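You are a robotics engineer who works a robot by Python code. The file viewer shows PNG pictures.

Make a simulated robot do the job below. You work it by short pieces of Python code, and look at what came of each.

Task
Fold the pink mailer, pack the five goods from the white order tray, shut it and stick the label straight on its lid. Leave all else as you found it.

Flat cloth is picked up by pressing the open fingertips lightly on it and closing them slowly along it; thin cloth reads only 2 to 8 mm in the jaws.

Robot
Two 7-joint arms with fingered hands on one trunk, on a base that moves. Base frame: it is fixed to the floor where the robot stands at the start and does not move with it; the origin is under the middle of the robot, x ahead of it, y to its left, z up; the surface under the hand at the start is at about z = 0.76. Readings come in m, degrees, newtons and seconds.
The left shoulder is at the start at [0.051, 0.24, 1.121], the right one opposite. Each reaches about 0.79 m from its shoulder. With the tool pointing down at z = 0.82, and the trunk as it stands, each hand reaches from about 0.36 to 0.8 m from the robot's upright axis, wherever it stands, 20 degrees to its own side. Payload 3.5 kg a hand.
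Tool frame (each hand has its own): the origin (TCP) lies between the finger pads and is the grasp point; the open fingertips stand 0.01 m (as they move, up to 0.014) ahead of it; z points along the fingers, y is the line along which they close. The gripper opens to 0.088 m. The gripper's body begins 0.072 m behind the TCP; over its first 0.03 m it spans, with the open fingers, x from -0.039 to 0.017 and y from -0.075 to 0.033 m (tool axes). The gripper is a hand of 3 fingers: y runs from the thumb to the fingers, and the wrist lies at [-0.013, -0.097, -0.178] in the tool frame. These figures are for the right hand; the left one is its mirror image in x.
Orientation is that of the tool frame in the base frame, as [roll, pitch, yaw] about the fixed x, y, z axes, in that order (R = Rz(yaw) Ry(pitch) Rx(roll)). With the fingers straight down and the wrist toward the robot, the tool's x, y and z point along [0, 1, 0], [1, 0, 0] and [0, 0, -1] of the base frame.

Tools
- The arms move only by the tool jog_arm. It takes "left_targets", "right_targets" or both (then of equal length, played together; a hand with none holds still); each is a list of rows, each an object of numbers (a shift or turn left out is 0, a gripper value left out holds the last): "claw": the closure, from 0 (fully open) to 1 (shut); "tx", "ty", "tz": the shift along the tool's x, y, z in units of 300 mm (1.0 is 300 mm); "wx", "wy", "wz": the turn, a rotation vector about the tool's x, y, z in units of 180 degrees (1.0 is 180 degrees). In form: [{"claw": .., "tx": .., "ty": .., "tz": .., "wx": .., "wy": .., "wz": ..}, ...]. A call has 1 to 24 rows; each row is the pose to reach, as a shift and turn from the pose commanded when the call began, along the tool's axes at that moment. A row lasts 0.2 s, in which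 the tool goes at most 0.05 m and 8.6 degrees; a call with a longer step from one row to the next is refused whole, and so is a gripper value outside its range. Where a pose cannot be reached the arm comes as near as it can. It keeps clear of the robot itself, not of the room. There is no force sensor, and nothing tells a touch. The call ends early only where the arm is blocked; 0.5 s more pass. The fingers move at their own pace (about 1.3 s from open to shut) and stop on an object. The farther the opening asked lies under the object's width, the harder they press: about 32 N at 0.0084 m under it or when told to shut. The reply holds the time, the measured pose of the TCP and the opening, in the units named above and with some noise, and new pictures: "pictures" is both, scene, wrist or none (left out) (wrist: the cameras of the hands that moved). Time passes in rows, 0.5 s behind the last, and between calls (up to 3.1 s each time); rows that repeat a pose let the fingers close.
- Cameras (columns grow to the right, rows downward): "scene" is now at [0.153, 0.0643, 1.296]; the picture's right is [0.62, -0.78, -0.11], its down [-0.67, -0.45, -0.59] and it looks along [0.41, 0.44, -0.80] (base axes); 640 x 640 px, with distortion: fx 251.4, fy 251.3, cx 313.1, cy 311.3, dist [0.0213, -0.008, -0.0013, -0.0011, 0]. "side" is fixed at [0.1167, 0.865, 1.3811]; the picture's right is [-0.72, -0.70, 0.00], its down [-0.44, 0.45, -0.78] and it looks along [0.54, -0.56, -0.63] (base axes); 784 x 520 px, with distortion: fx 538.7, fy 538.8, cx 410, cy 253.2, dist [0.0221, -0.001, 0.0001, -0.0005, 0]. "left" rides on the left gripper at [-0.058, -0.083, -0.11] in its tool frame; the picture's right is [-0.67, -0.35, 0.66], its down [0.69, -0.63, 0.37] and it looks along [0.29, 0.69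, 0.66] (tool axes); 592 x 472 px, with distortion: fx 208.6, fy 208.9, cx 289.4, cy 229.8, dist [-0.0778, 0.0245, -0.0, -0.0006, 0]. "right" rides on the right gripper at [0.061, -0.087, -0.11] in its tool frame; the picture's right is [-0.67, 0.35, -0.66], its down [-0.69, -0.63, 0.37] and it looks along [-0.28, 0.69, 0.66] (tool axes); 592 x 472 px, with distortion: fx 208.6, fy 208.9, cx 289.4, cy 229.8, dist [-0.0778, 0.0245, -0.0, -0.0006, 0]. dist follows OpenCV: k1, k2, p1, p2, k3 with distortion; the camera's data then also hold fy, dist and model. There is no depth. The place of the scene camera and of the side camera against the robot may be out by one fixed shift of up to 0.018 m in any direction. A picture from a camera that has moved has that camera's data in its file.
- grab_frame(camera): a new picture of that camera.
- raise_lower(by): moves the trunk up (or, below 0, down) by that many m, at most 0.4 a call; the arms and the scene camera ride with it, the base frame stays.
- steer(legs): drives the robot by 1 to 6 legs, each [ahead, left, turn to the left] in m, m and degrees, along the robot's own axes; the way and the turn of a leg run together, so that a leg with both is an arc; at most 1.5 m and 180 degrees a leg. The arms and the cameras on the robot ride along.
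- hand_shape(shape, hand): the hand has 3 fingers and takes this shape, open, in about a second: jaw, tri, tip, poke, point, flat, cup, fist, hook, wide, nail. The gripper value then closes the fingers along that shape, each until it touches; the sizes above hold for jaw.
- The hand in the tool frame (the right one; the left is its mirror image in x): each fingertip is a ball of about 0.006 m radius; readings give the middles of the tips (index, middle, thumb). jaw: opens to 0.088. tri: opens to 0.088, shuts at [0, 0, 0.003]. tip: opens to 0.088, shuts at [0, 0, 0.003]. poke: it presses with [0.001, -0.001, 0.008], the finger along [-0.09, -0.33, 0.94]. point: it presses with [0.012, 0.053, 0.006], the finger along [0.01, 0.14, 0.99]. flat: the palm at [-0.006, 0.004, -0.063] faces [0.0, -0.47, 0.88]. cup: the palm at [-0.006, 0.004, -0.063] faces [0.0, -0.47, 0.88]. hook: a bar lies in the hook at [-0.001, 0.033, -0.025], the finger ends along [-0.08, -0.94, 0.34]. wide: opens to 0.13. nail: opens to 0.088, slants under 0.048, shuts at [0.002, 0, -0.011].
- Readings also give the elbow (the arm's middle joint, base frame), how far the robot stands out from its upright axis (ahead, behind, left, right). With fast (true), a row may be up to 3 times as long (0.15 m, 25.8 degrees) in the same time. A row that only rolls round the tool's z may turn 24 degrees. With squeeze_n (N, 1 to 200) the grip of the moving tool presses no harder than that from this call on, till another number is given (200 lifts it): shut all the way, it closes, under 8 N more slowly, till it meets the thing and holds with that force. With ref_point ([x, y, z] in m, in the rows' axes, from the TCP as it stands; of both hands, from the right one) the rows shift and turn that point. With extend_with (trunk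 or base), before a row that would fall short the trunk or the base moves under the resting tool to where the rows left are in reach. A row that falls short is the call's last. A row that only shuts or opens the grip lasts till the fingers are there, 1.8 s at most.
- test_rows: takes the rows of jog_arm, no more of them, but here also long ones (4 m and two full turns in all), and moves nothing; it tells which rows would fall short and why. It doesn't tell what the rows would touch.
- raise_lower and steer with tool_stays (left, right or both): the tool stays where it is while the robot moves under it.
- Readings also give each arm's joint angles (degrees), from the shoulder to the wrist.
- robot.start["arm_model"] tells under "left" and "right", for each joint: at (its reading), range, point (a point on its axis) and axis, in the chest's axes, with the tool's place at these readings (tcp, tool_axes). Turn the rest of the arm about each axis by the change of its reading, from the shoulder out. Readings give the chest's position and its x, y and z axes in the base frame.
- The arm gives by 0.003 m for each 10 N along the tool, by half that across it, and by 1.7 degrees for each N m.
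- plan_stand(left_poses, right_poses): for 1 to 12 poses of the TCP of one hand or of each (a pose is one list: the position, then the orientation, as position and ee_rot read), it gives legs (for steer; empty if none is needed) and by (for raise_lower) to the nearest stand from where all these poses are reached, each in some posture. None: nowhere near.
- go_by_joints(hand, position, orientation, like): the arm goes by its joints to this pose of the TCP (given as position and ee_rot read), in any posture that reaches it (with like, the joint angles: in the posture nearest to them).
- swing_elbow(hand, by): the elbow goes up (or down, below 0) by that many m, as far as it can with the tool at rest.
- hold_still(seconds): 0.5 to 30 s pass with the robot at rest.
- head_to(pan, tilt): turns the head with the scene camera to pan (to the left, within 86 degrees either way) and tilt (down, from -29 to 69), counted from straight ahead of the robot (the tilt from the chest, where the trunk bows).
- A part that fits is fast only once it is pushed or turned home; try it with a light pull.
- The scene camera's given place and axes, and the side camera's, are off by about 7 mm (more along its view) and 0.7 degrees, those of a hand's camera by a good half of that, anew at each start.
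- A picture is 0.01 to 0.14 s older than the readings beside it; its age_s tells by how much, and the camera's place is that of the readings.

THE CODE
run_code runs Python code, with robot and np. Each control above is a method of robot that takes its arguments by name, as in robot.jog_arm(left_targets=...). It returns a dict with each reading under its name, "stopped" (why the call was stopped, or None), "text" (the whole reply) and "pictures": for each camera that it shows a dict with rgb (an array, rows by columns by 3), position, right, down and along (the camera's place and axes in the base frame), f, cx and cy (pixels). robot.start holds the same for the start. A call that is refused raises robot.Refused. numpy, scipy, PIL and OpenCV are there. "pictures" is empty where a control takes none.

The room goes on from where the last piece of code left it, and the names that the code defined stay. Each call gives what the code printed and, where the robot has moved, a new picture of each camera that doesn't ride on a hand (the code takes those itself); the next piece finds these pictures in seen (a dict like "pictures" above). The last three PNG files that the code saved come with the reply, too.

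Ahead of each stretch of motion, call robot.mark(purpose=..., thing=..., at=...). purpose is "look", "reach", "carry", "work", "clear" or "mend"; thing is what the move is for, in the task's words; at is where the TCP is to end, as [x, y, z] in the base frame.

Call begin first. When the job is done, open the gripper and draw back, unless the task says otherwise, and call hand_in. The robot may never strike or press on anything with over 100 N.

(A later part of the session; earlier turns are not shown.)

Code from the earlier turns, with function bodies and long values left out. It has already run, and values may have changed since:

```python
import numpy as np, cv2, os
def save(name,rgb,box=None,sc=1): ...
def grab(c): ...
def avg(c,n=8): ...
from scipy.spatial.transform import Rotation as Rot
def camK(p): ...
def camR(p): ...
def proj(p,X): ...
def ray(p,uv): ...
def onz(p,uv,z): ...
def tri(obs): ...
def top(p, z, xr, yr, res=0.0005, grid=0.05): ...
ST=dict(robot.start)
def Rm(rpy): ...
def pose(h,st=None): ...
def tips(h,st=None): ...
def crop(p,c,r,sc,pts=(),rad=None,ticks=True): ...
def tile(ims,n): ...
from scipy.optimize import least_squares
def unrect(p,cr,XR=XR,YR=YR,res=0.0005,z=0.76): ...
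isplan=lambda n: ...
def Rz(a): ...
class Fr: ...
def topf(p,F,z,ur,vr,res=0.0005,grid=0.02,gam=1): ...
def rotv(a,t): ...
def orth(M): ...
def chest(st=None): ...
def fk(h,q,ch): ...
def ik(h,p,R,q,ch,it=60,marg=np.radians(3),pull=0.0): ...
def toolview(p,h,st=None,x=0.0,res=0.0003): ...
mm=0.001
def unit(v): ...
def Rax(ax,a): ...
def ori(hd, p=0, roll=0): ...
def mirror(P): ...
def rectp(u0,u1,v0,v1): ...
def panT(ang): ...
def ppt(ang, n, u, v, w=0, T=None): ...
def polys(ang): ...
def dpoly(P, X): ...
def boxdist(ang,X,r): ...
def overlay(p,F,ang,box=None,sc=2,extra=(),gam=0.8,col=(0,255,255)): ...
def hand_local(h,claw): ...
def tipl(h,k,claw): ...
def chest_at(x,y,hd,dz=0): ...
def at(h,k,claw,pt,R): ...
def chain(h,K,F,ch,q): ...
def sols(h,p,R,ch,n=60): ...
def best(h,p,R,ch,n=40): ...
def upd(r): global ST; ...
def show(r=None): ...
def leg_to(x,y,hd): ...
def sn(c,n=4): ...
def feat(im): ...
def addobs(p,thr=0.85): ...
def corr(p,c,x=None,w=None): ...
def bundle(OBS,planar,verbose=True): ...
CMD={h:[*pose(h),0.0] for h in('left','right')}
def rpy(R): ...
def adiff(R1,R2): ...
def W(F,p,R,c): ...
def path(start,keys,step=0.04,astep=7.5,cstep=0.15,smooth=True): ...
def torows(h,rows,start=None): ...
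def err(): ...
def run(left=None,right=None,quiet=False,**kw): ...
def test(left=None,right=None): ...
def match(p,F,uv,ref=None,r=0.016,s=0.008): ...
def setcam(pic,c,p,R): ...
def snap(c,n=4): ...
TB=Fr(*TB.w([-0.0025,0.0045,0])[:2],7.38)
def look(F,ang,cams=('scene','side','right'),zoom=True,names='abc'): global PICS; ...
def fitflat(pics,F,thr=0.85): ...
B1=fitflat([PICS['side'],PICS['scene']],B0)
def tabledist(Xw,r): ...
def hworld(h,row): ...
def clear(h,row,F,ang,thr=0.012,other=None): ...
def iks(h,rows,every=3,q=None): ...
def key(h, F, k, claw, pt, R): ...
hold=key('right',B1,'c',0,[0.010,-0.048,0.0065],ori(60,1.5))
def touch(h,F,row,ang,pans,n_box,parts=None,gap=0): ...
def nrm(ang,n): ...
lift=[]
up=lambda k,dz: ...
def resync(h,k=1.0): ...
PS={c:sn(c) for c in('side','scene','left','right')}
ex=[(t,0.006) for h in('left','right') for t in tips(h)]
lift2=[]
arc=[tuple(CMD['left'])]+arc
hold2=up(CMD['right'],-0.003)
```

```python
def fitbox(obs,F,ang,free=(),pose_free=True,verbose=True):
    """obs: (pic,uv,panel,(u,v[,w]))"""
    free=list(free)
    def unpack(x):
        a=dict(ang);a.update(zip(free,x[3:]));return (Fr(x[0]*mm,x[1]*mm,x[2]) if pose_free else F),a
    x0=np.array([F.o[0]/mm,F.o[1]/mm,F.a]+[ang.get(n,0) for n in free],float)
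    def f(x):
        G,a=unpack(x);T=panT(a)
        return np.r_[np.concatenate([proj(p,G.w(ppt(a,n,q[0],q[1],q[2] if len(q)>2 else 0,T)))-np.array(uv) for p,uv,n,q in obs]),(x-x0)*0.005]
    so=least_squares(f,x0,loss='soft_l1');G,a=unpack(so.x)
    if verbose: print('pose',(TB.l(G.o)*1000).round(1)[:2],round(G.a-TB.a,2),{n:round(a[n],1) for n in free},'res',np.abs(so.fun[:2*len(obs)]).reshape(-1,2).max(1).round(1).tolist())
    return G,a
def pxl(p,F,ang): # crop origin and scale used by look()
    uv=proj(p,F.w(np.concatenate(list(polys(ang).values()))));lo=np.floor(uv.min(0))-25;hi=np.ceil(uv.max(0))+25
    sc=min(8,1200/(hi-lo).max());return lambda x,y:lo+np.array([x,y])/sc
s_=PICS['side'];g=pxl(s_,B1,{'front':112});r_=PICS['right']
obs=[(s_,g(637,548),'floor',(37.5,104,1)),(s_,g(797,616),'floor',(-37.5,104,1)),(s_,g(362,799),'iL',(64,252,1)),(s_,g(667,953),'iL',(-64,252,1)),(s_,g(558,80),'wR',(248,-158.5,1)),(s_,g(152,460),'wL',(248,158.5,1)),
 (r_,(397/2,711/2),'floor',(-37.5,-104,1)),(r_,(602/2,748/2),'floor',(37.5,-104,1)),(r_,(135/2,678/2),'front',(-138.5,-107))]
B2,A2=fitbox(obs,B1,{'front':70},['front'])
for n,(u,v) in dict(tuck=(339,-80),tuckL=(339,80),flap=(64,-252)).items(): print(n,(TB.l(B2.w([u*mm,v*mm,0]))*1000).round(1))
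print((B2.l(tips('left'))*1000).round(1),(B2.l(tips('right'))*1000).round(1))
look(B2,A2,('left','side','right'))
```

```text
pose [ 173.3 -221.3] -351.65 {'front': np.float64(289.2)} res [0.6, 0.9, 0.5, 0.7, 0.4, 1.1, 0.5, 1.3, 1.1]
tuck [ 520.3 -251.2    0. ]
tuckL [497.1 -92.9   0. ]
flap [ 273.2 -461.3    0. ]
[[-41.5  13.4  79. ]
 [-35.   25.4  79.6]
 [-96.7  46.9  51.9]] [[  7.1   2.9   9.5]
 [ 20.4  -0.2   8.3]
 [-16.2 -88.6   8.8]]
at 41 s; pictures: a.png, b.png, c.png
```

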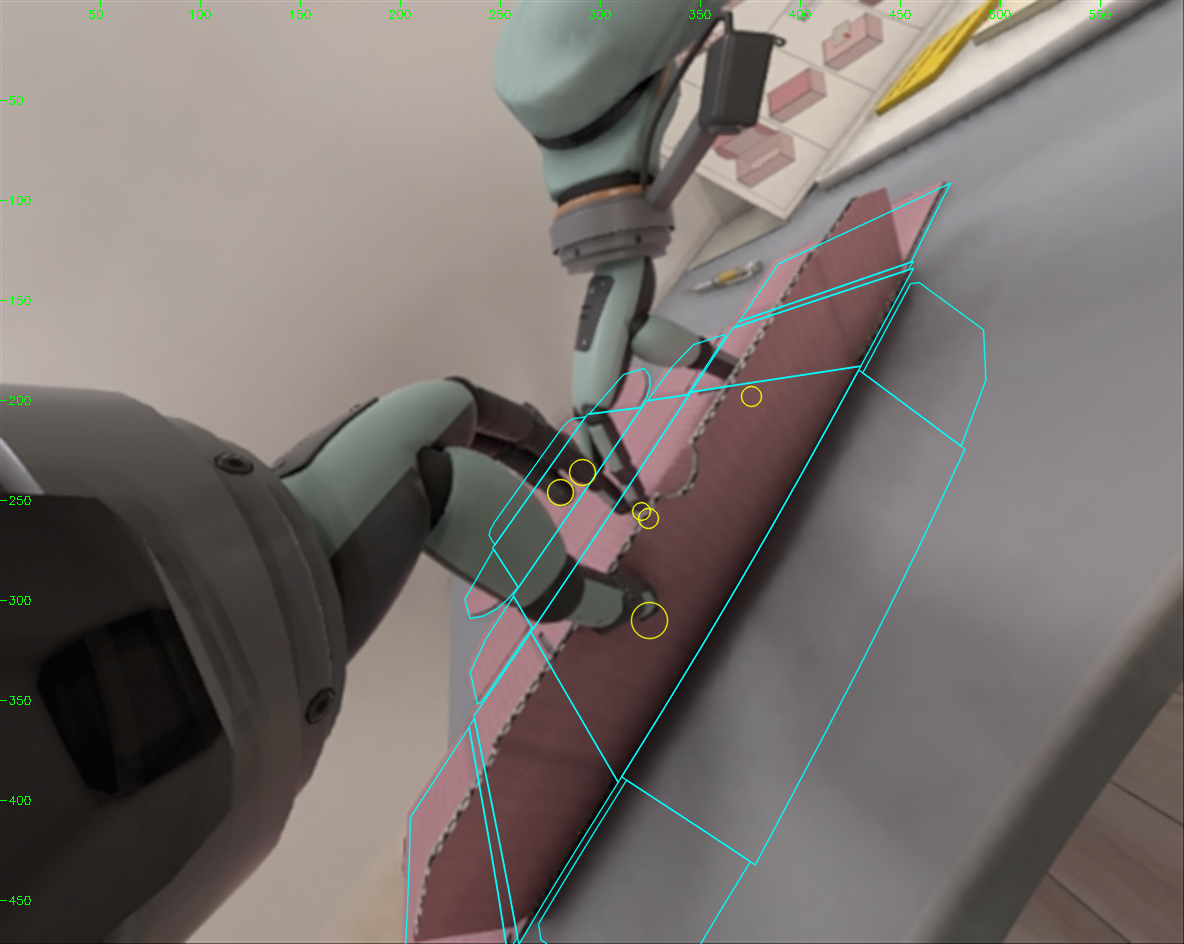

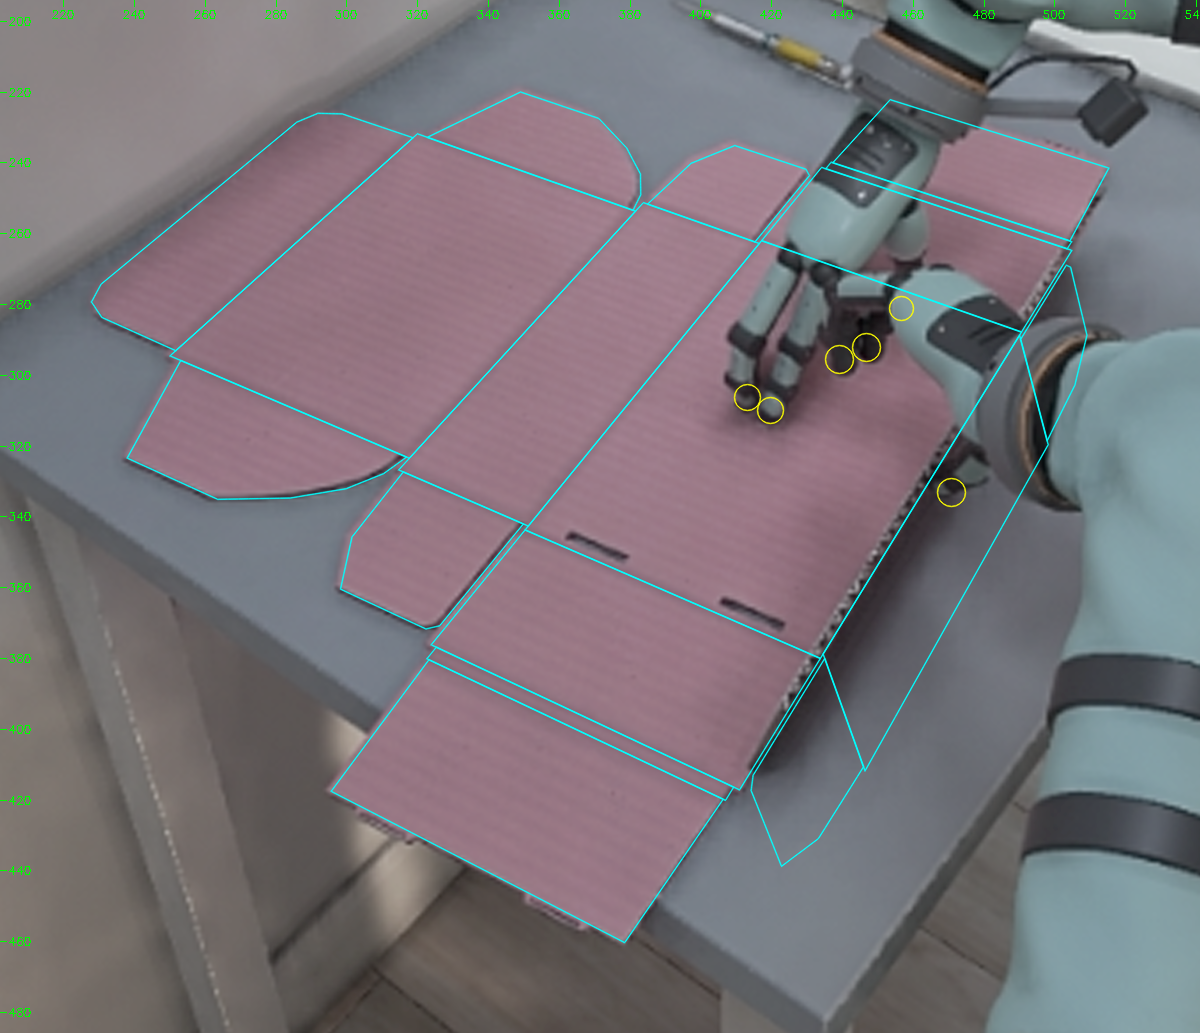

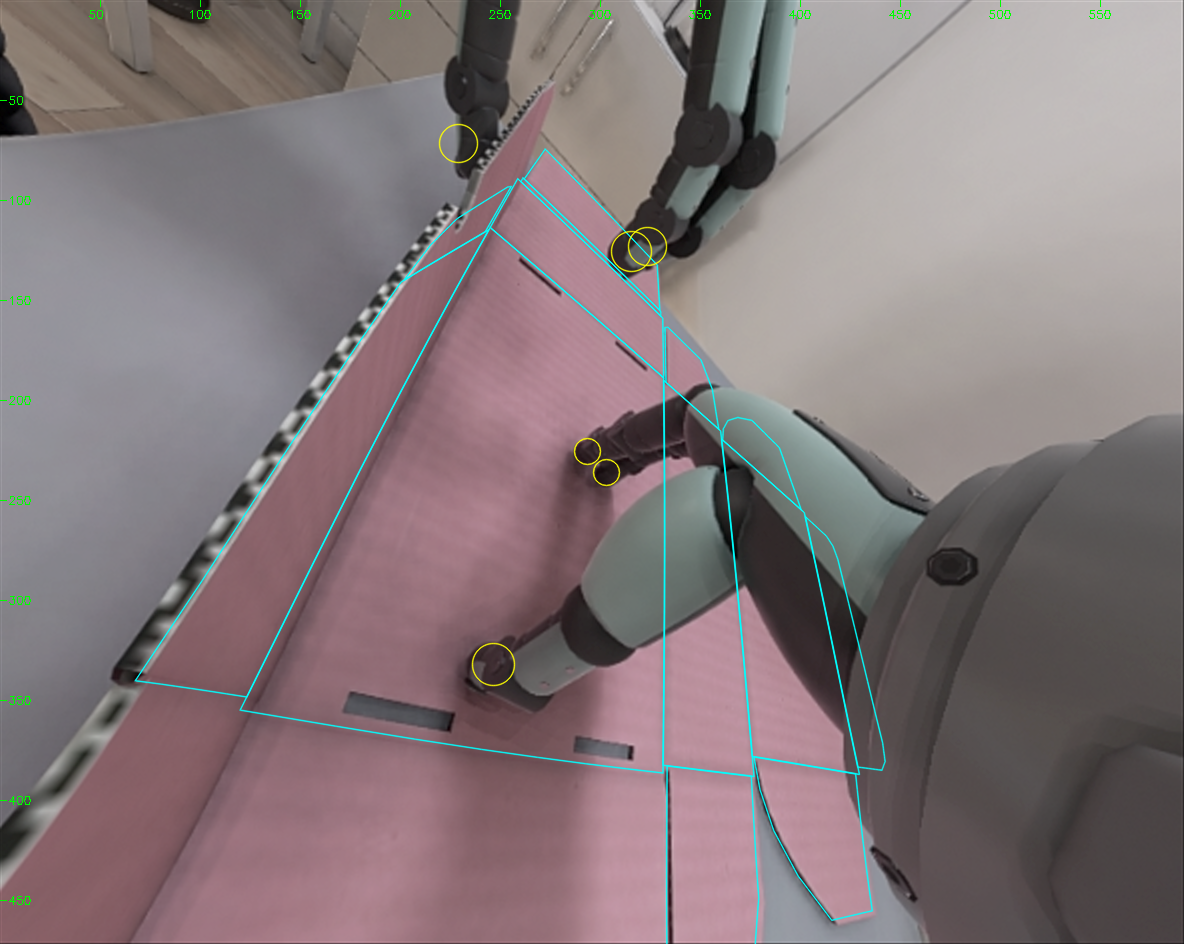

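```python
def fitbox(obs,F,ang,free=(),pose_free=True,verbose=True):
    free=list(free)
    x0=np.array([F.o[0]/mm,F.o[1]/mm,F.a]+[ang.get(n,0) for n in free],float)
    def unpack(d):
        x=x0+d;a=dict(ang);a.update(zip(free,[float(t) for t in x[3:]]));return (Fr(x[0]*mm,x[1]*mm,x[2]) if pose_free else F),a
    def f(d):
        G,a=unpack(d);T=panT(a)
        return np.r_[np.concatenate([proj(p,G.w(ppt(a,n,q[0],q[1],q[2] if len(q)>2 else 0,T)))-np.array(uv) for p,uv,n,q in obs]),d*0.005]
    so=least_squares(f,np.zeros(len(x0)),loss='soft_l1',bounds=(-70,70));G,a=unpack(so.x)
    if verbose: print('pose',(TB.l(G.o)*1000).round(1)[:2],round(G.a-TB.a,2),{n:round(a[n],1) for n in free},'res',np.abs(so.fun[:2*len(obs)]).reshape(-1,2).max(1).round(1).tolist())
    return G,a
B2,A2=fitbox(obs,Fr(B2.o[0],B2.o[1],B2.a+360),{'front':70},['front'])
c=CMD['right'];hold3=(c[0]+[0,0,-0.004],c[1]@Rax([1,0,0],0.8),c[2])
print('finger dz',(hold3[1]@tipl('right','f',0)-c[1]@tipl('right','f',0))[2]*1000)
lift3=[]
for th,r_,v_,hd,p_,cl in[(80,57,45,-28,24,.5),(92,56,44,-28,24,.5),(105,56,44,-28,22,.55),(118,56,44,-28,20,.55)]:
    a={'front':th};k=key('left',B2,'t',cl,ppt(a,'front',-70.5-r_,v_,-7),ori(hd,p_))
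    k2=touch('left',B2,k,a,['front','eFL'],nrm(a,'front'),['thb']);lift3.append(k2)
    print(th,((k2[0]-k[0])*1000).round(0),clear('left',k2,B2,a,0.03,other=hold3),'|',clear('right',hold3,B2,a,0.02))
```

```text
pose [ 173.4 -221.7] 8.49 {'front': 76.6} res [0.5, 0.7, 1.0, 0.3, 0.4, 0.9, 0.7, 1.5, 0.3]
finger dz -0.6916875116072226
80 [0. 0. 0.] thb/front -0, idx/other 17, mid/other 21 | idx/floor -6, mid/floor -6, thb/floor -6, thb/sR 11, idx/table -6, mid/table -7, thb/table -6
92 [ 0.  0. -0.] thb/front -0, idx/other 9, mid/other 15 | idx/floor -6, mid/floor -6, thb/floor -6, thb/sR 11, idx/table -6, mid/table -7, thb/table -6
105 [ 0.  0. -0.] idx/front 25, thb/front -0, idx/other 4, mid/other 14 | idx/floor -6, mid/floor -6, thb/floor -6, thb/sR 11, idx/table -6, mid/table -7, thb/table -6
118 [ 0.  0. -0.] idx/front 24, thb/front -0, idx/other -0, mid/other 11 | idx/floor -6, mid/floor -6, thb/floor -6, thb/front 12, thb/sR 11, idx/table -6, mid/table -7, thb/table -6
at 41 s; pictures: none, as the robot has not moved
```

```python
arc=[tuple(CMD['left'])]+path(CMD['left'],lift3[:3],step=0.007)
test(left=arc,right=[hold3])
run(left=arc,right=[hold3]);print((B2.l(tips('left'))*1000).round(1),(B2.l(tips('right'))*1000).round(1),ST['right_fingertips'],ST['left_fingertips'])
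look(B2,{'front':105},('left','side','right'))
```

```text
every row is in reach
left fingertips at the last pose, as now bent (base frame): [[0.499, 0.409, 0.838], [0.502, 0.423, 0.838], [0.445, 0.426, 0.816]]
right fingertips at the last pose, as now bent (base frame): [[0.525, 0.405, 0.76], [0.539, 0.405, 0.759], [0.527, 0.31, 0.761]]
t 44.5 rows 5
left meas-cmd mm [-0.6 -1.4  1.9] deg [ 0.1 -0.2  0.3] w 0.0432 q [48, 13, -48, 96, 153, 78, -152]
right meas-cmd mm [ 1.2 -0.4  8.7] deg [ 0.7 -0.4  0.2] w 0.0776 q [60, 30, -35, 56, 108, -82, -40]
[[-22.4  15.8  77.1]
 [-16.   28.   77.4]
 [-67.7  42.1  56.3]] [[  7.    3.5   9.2]
 [ 20.3   0.3   8.1]
 [-18.  -88.5   9. ]] [[0.005, 0.0485, 0.002], [-0.0086, 0.0495, 0.0032], [0.0007, -0.0467, -0.0001]] [[-0.0048, 0.0258, 0.0034], [0.009, 0.0259, 0.0031], [-0.0025, -0.0305, 0.0029]]
at 47 s; pictures: scene, side, a.png, b.png, c.png
```

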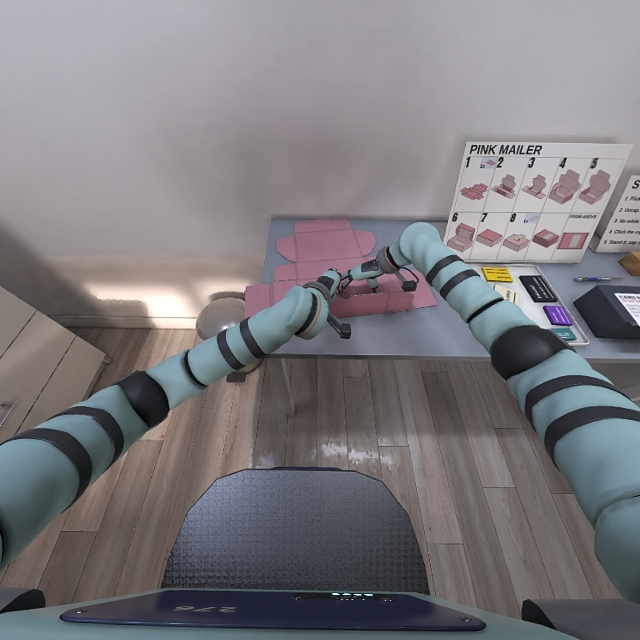

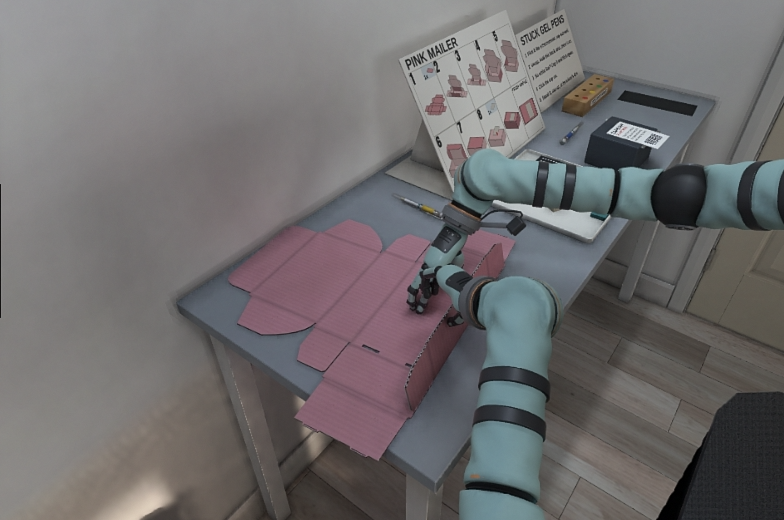

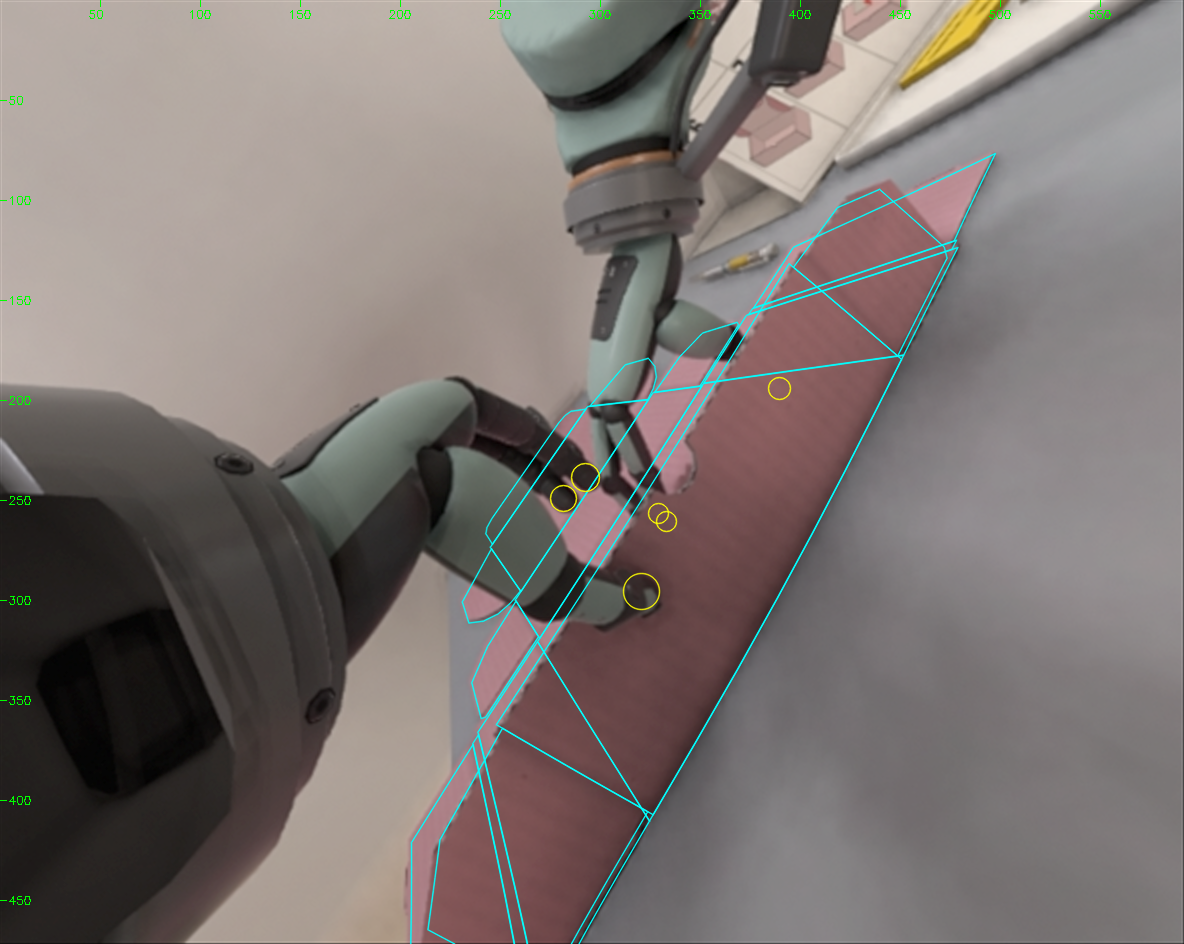

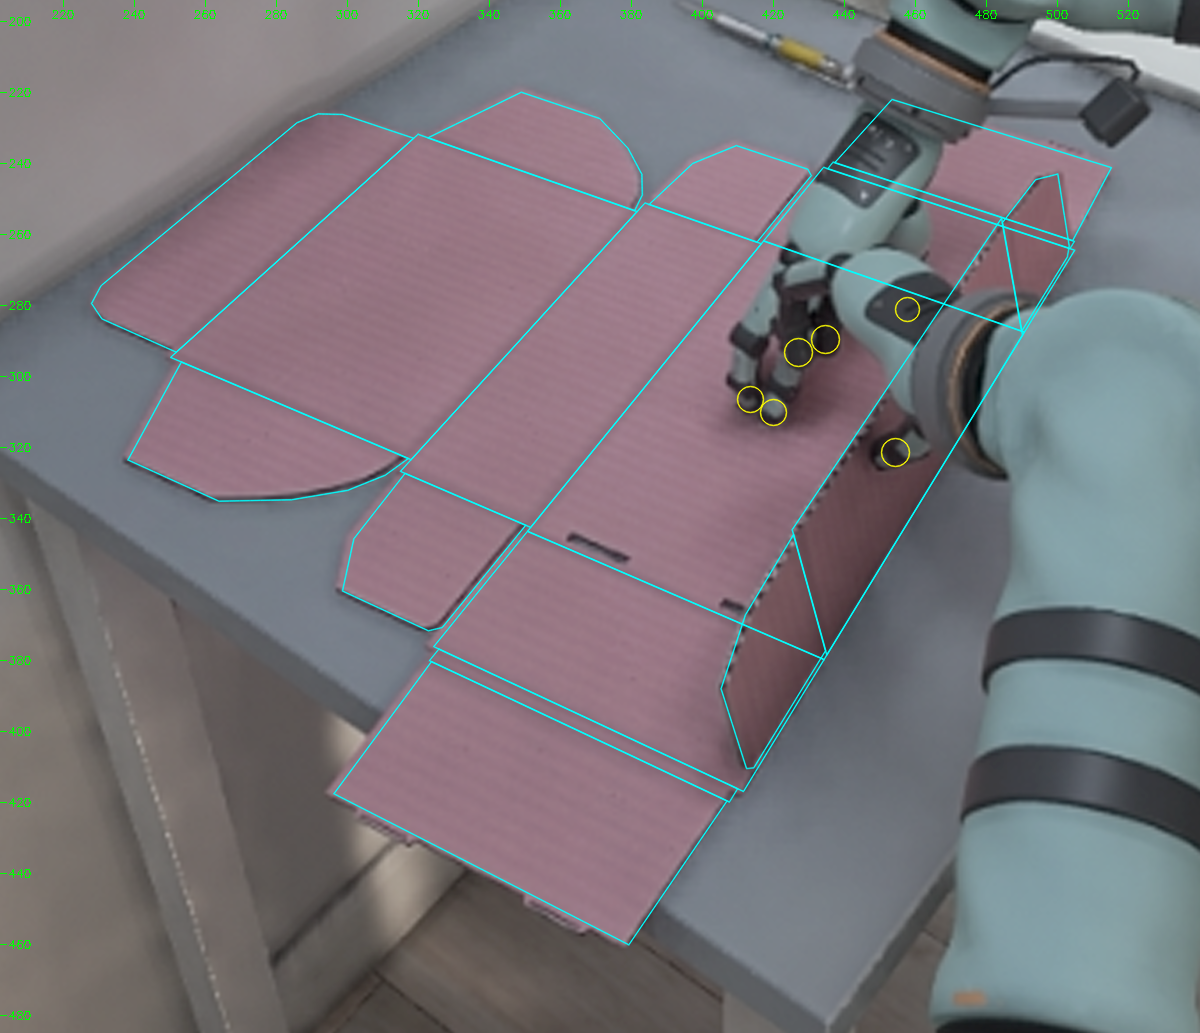

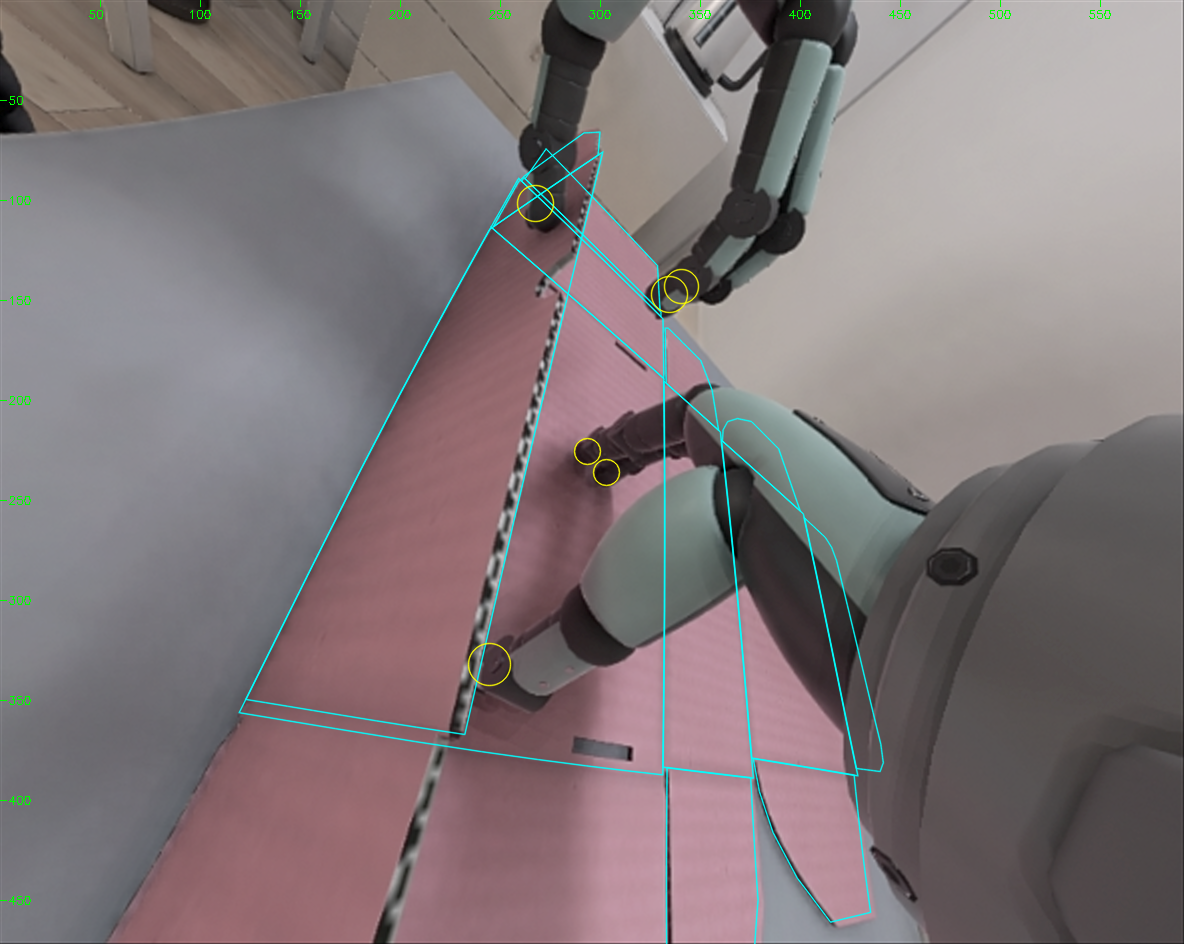

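```python
a={'front':120};k=key('left',B2,'t',.55,ppt(a,'front',-70.5-56,44,-7),ori(-28,20));k=touch('left',B2,k,a,['front'],nrm(a,'front'),['thb'])
out1=key('left',B2,'t',.45,np.array([-85,50,64])*mm,ori(-28,26))
out2=key('left',B2,'t',.3,np.array([-118,75,85])*mm,ori(-32,34))
rows=path(CMD['left'],[k],step=0.007);rows=rows+[rows[-1]]+path(rows[-1],[out1+(0.015,),out2],step=0.025)
print([clear('left',r_,B2,{'front':95},0.008) for r_ in rows[4:]])
run(left=rows);print((B2.l(tips('left'))*1000).round(1))
look(B2,{'front':90},('scene','side','right'))
```

```text
['thb/front -8', 'thb/front 0', '', '', '']
t 51.1 rows 9
left meas-cmd mm [0.1 1.1 0. ] deg [ 0.1 -0.1  0. ] w 0.0595 q [40, 20, -51, 116, 144, 76, -149]
right meas-cmd mm [ 1.3 -0.3  8.9] deg [ 1.  -0.3  0.3] w 0.0779 q [60, 30, -35, 56, 108, -82, -41]
[[ -68.1   38.6  123.2]
 [ -60.7   51.4  125.8]
 [-117.4   76.9   84.4]]
at 54 s; pictures: scene, side, a.png, b.png, c.png
```

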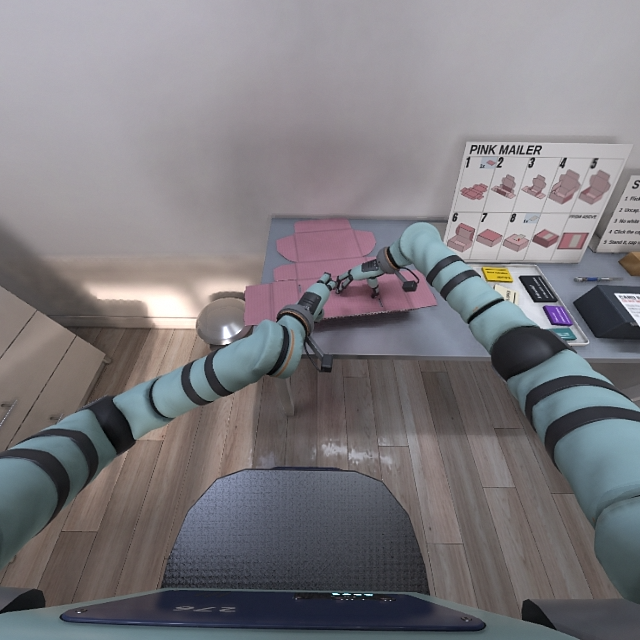

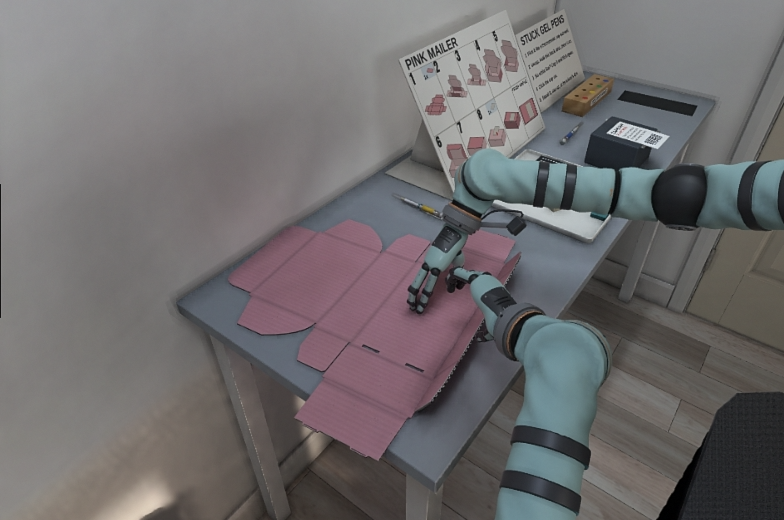

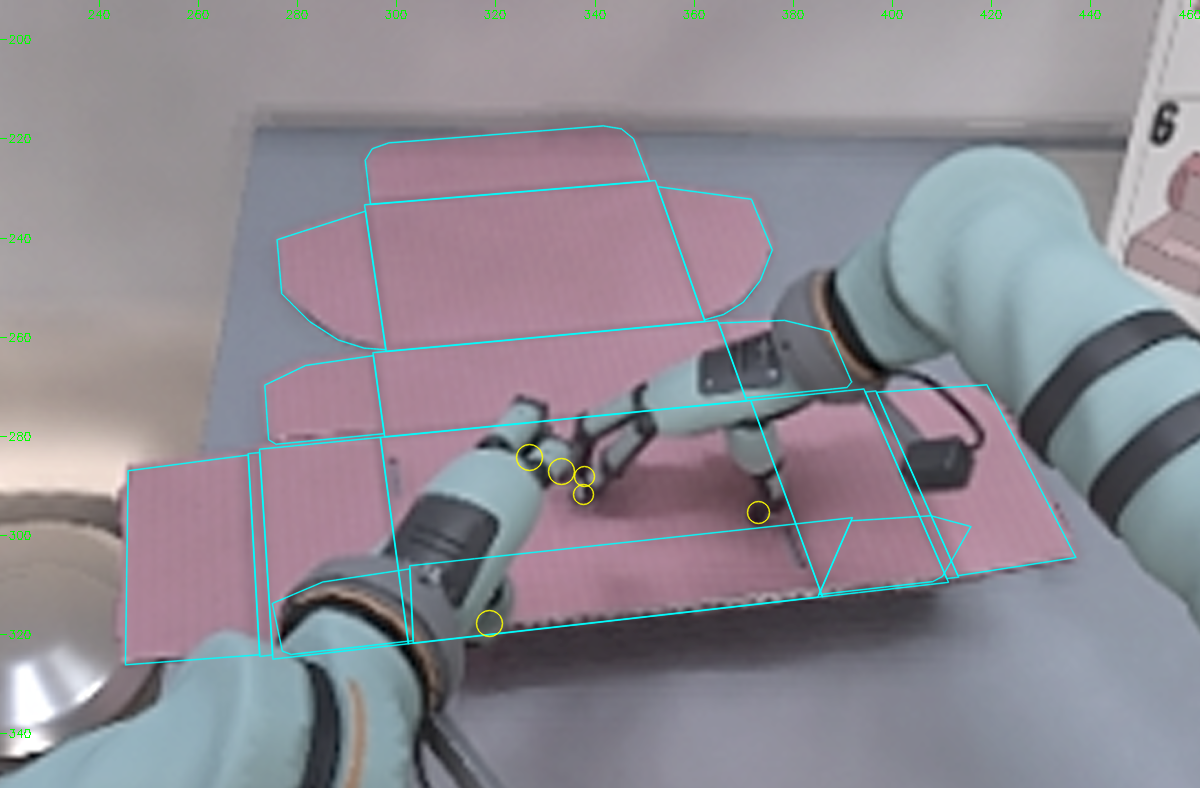

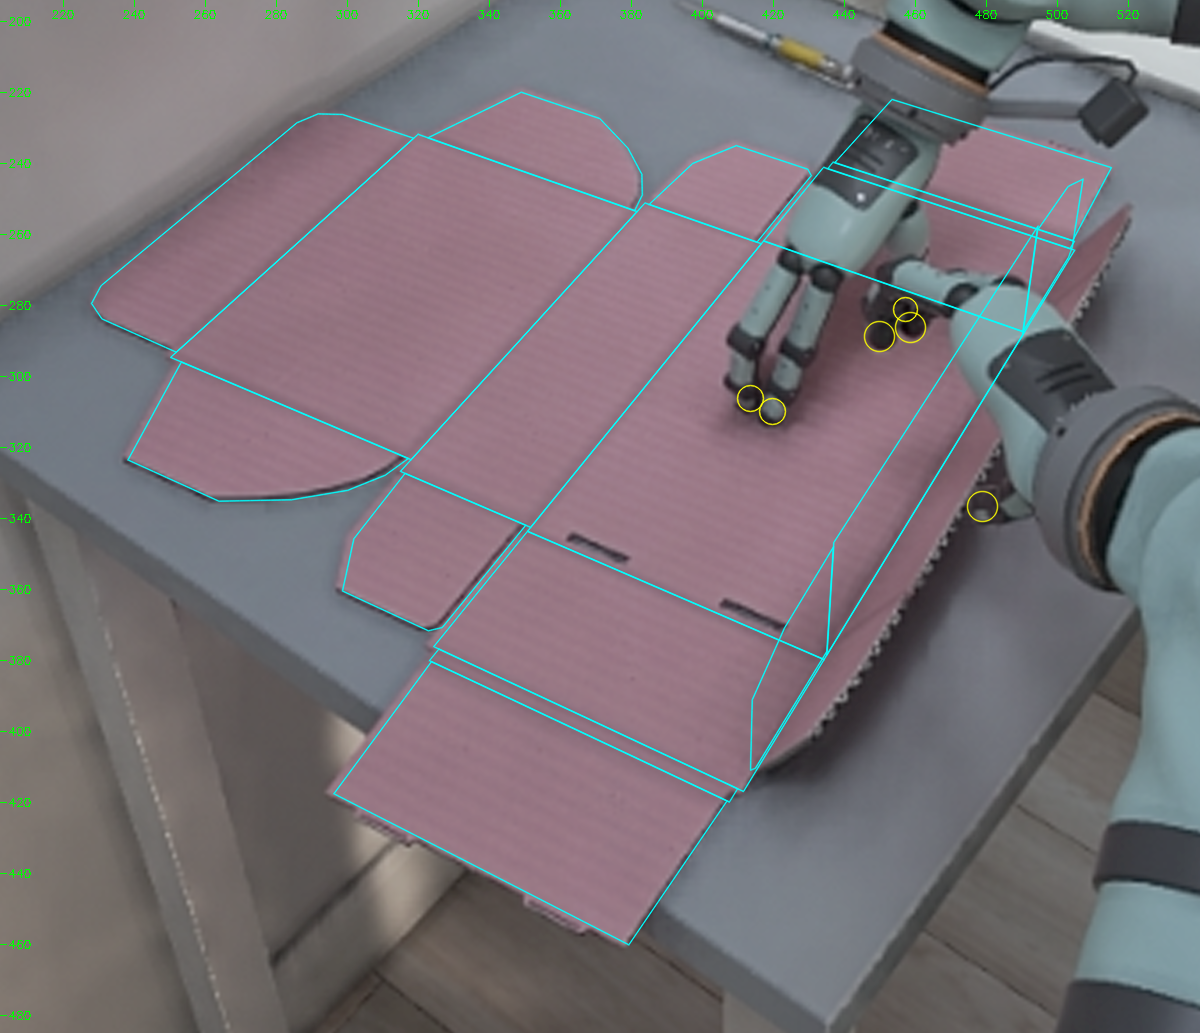

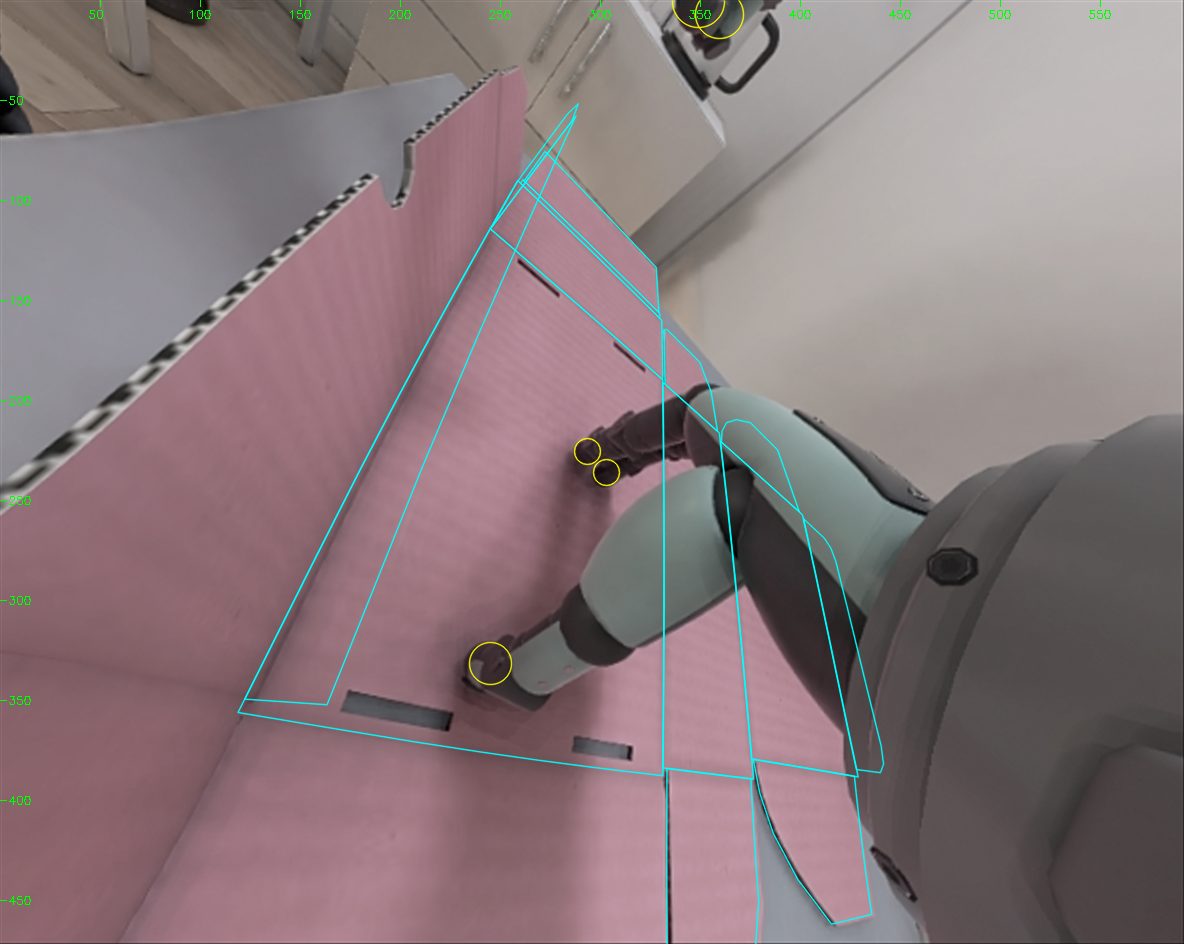

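```python
r_=PICS['right'];s_=PICS['side'];g=pxl(s_,B2,{'front':90})
obs=[(r_,(407/2,143/2),'front',(-138.5,11)),(r_,(373/2,177/2),'front',(-138.5,-11)),(r_,(499/2,70/2),'front',(-138.5,107)),(r_,(397/2,711/2),'floor',(-37.5,-104,1)),(r_,(602/2,748/2),'floor',(37.5,-104,1)),
(s_,g(599,548),'floor',(37.5,104,1)),(s_,g(328,791),'iL',(64,252,1)),(s_,g(628,945),'iL',(-64,252,1)),(s_,g(521,92),'wR',(248,-158.5,1)),(s_,g(124,460),'wL',(248,158.5,1))]
B2,A2=fitbox(obs,B2,{'front':55},['front'])
hold4=key('right',B2,'c',0,[0.040,-0.040,0.0015],ori(78,0.5))
KK=[]
for th,r0,v_,hd,p_,cl in[(45,60,55,-25,55,.1),(58,59,55,-25,55,.1),(75,57,55,-25,53,.1),(95,56,55,-25,50,.1),(115,56,55,-25,50,.1),(135,56,55,-25,50,.1),(155,56,55,-25,50,.1)]:
    a={'front':th};k=key('left',B2,'t',cl,ppt(a,'front',-70.5-r0,v_,-7),ori(hd,p_))
    k2=touch('left',B2,k,a,['front','eFL'],nrm(a,'front'),['thb']);KK.append(k2)
    print(th,((k2[0]-k[0])*1000).round(0),clear('left',k2,B2,a,0.025,other=hold4),'|',clear('right',up(hold4,0.007),B2,a,0.025))
pre=key('left',B2,'t',.15,np.array([-138,62,62])*mm,ori(-27,48))
appr=path(CMD['left'],[pre,KK[0]],step=0.018)
print([clear('left',k,B2,A2,0.01) for k in appr])
arc=path(KK[0],KK[1:],step=0.009);print(len(appr),len(arc))
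c=CMD['right'];rr=path(c,[up(c,0.022)+(0.015,),up(hold4,0.022),hold4+(0.008,)],step=0.025)
test(left=appr+arc,right=rr)
```

```text
pose [ 174.1 -221.5] 8.47 {'front': 60.0} res [1.7, 3.1, 2.0, 0.9, 1.9, 0.3, 0.9, 0.8, 0.6, 0.7]
45 [-3. -1. -3.] thb/front -0 | idx/floor 1, mid/floor -0, thb/floor 1, idx/back 20, mid/back 7, thb/sR 15, idx/table 3, mid/table 2, thb/table 3
58 [-1. -0. -1.] thb/front -0 | idx/floor 1, mid/floor -0, thb/floor 1, idx/back 20, mid/back 7, thb/sR 15, idx/table 3, mid/table 2, thb/table 3
75 [0. 0. 0.] thb/front -0 | idx/floor 1, mid/floor -0, thb/floor 1, idx/back 20, mid/back 7, thb/sR 15, idx/table 3, mid/table 2, thb/table 3
95 [ 0.  0. -0.] thb/front -0 | idx/floor 1, mid/floor -0, thb/floor 1, idx/back 20, mid/back 7, thb/sR 15, idx/table 3, mid/table 2, thb/table 3
115 [ 0.  0. -0.] thb/front -0 | idx/floor 1, mid/floor -0, thb/floor 1, idx/back 20, mid/back 7, thb/sR 15, idx/table 3, mid/table 2, thb/table 3
135 [ 0.  0. -0.] thb/front -0 | idx/floor 1, mid/floor -0, thb/floor 1, idx/back 20, mid/back 7, thb/sR 15, idx/table 3, mid/table 2, thb/table 3
155 [ 0.  0. -0.] thb/floor 23, thb/front -0, thb/table 25, idx/other 14, mid/other 24 | idx/floor 1, mid/floor -0, thb/floor 1, idx/back 20, mid/back 7, thb/sR 15, idx/table 3, mid/table 2, thb/table 3
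['', '', '', '']
4 13
right hand would fall short: row 6, 7, 8, 9, 10, 11, 12, 13, 14, 15, 16, 17 (row 6: the arm is stretched; short by 0.013 m and 0.0 degrees; the last pose is in reach with the trunk moved by -0.1 m; with extend_with the robot looks for a place from which the rows are in reach)
left fingertips at the last pose, as now bent (base frame): [[0.538, 0.433, 0.853], [0.54, 0.447, 0.853], [0.491, 0.447, 0.797]]
right fingertips at the last pose, as now bent (base frame): [[0.561, 0.42, 0.762], [0.575, 0.422, 0.761], [0.572, 0.325, 0.763]]
at 56 s; pictures: scene, side
```

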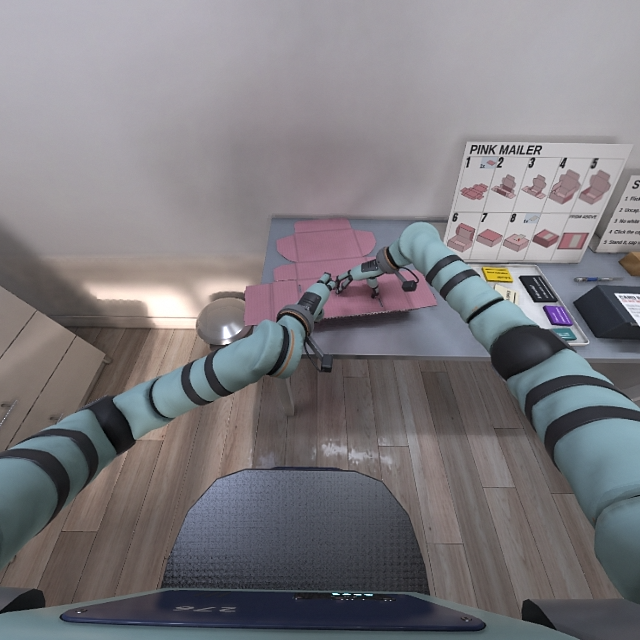

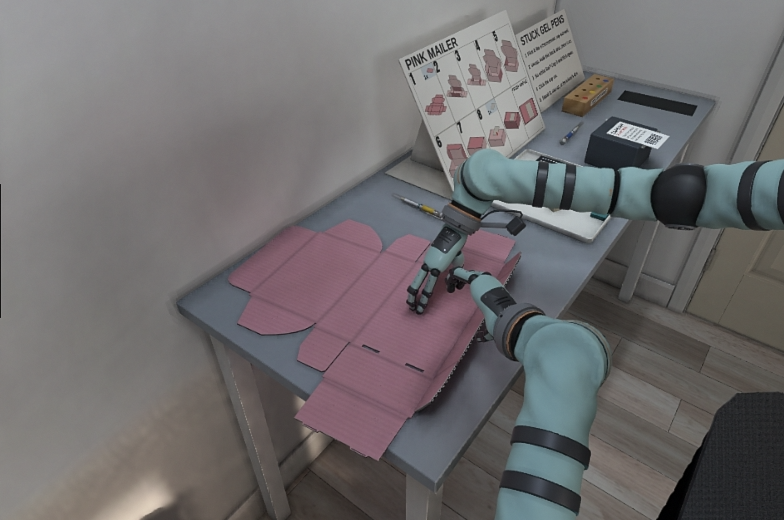

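```python
hold4=key('right',B2,'c',0,[0.037,-0.050,0.0010],ori(58,0.5))
print(clear('right',up(hold4,0.007),B2,{'front':140},0.025),'|',clear('right',up(hold4,0.007),B2,{'front':155},0.025),'|',clear('left',KK[-1],B2,{'front':155},0.025,other=hold4))
c=CMD['right'];rr=path(c,[up(c,0.020)+(0.012,),up(hold4,0.020),hold4+(0.008,)],step=0.02)
print(len(rr))
t_=test(left=appr+arc,right=rr)
if 'every row' in t_['text']:
    robot.mark(purpose='work',thing='pink mailer: front wall',at=KK[-1][0].tolist())
    ll=path(CMD['left'],[pre,KK[0]],step=0.010)
    while len(ll)<len(rr)+1: ll.append(ll[-1])
    run(left=ll+arc,right=rr);print((B2.l(tips('left'))*1000).round(1),(B2.l(tips('right'))*1000).round(1))
    look(B2,{'front':155},('left','side','right'))
```

```text
idx/floor 0, mid/floor -1, thb/floor 0, idx/back 7, mid/back -1, thb/sR 12, idx/table 2, mid/table 1, thb/table 2 | idx/floor 0, mid/floor -1, thb/floor 0, thb/front 14, idx/back 7, mid/back -1, thb/eFR 24, thb/sR 12, idx/table 2, mid/table 1, thb/table 2 | thb/floor 23, thb/front -0, thb/table 25, idx/other 23
7
every row is in reach
left fingertips at the last pose, as now bent (base frame): [[0.538, 0.433, 0.853], [0.54, 0.447, 0.853], [0.491, 0.447, 0.797]]
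right fingertips at the last pose, as now bent (base frame): [[0.578, 0.41, 0.762], [0.592, 0.407, 0.761], [0.555, 0.317, 0.763]]
t 62.3 rows 21
left meas-cmd mm [-5.7 -1.   7.4] deg [0.3 1.2 0.1] w 0.0788 q [41, 14, -49, 88, 121, 52, -118]
right meas-cmd mm [-0.3 -1.   6.7] deg [ 0.6 -0.7 -0.2] w 0.0802 q [64, 27, -35, 47, 100, -73, -35]
[[ 25.3  25.1 105.3]
 [ 30.6  37.6 106.4]
 [-26.5  56.8  37.9]] [[ 57.4  -6.4   8.6]
 [ 73.5 -12.5   7. ]
 [ 10.1 -91.5   7.8]]
at 64 s; pictures: scene, side, a.png, b.png, c.png
```

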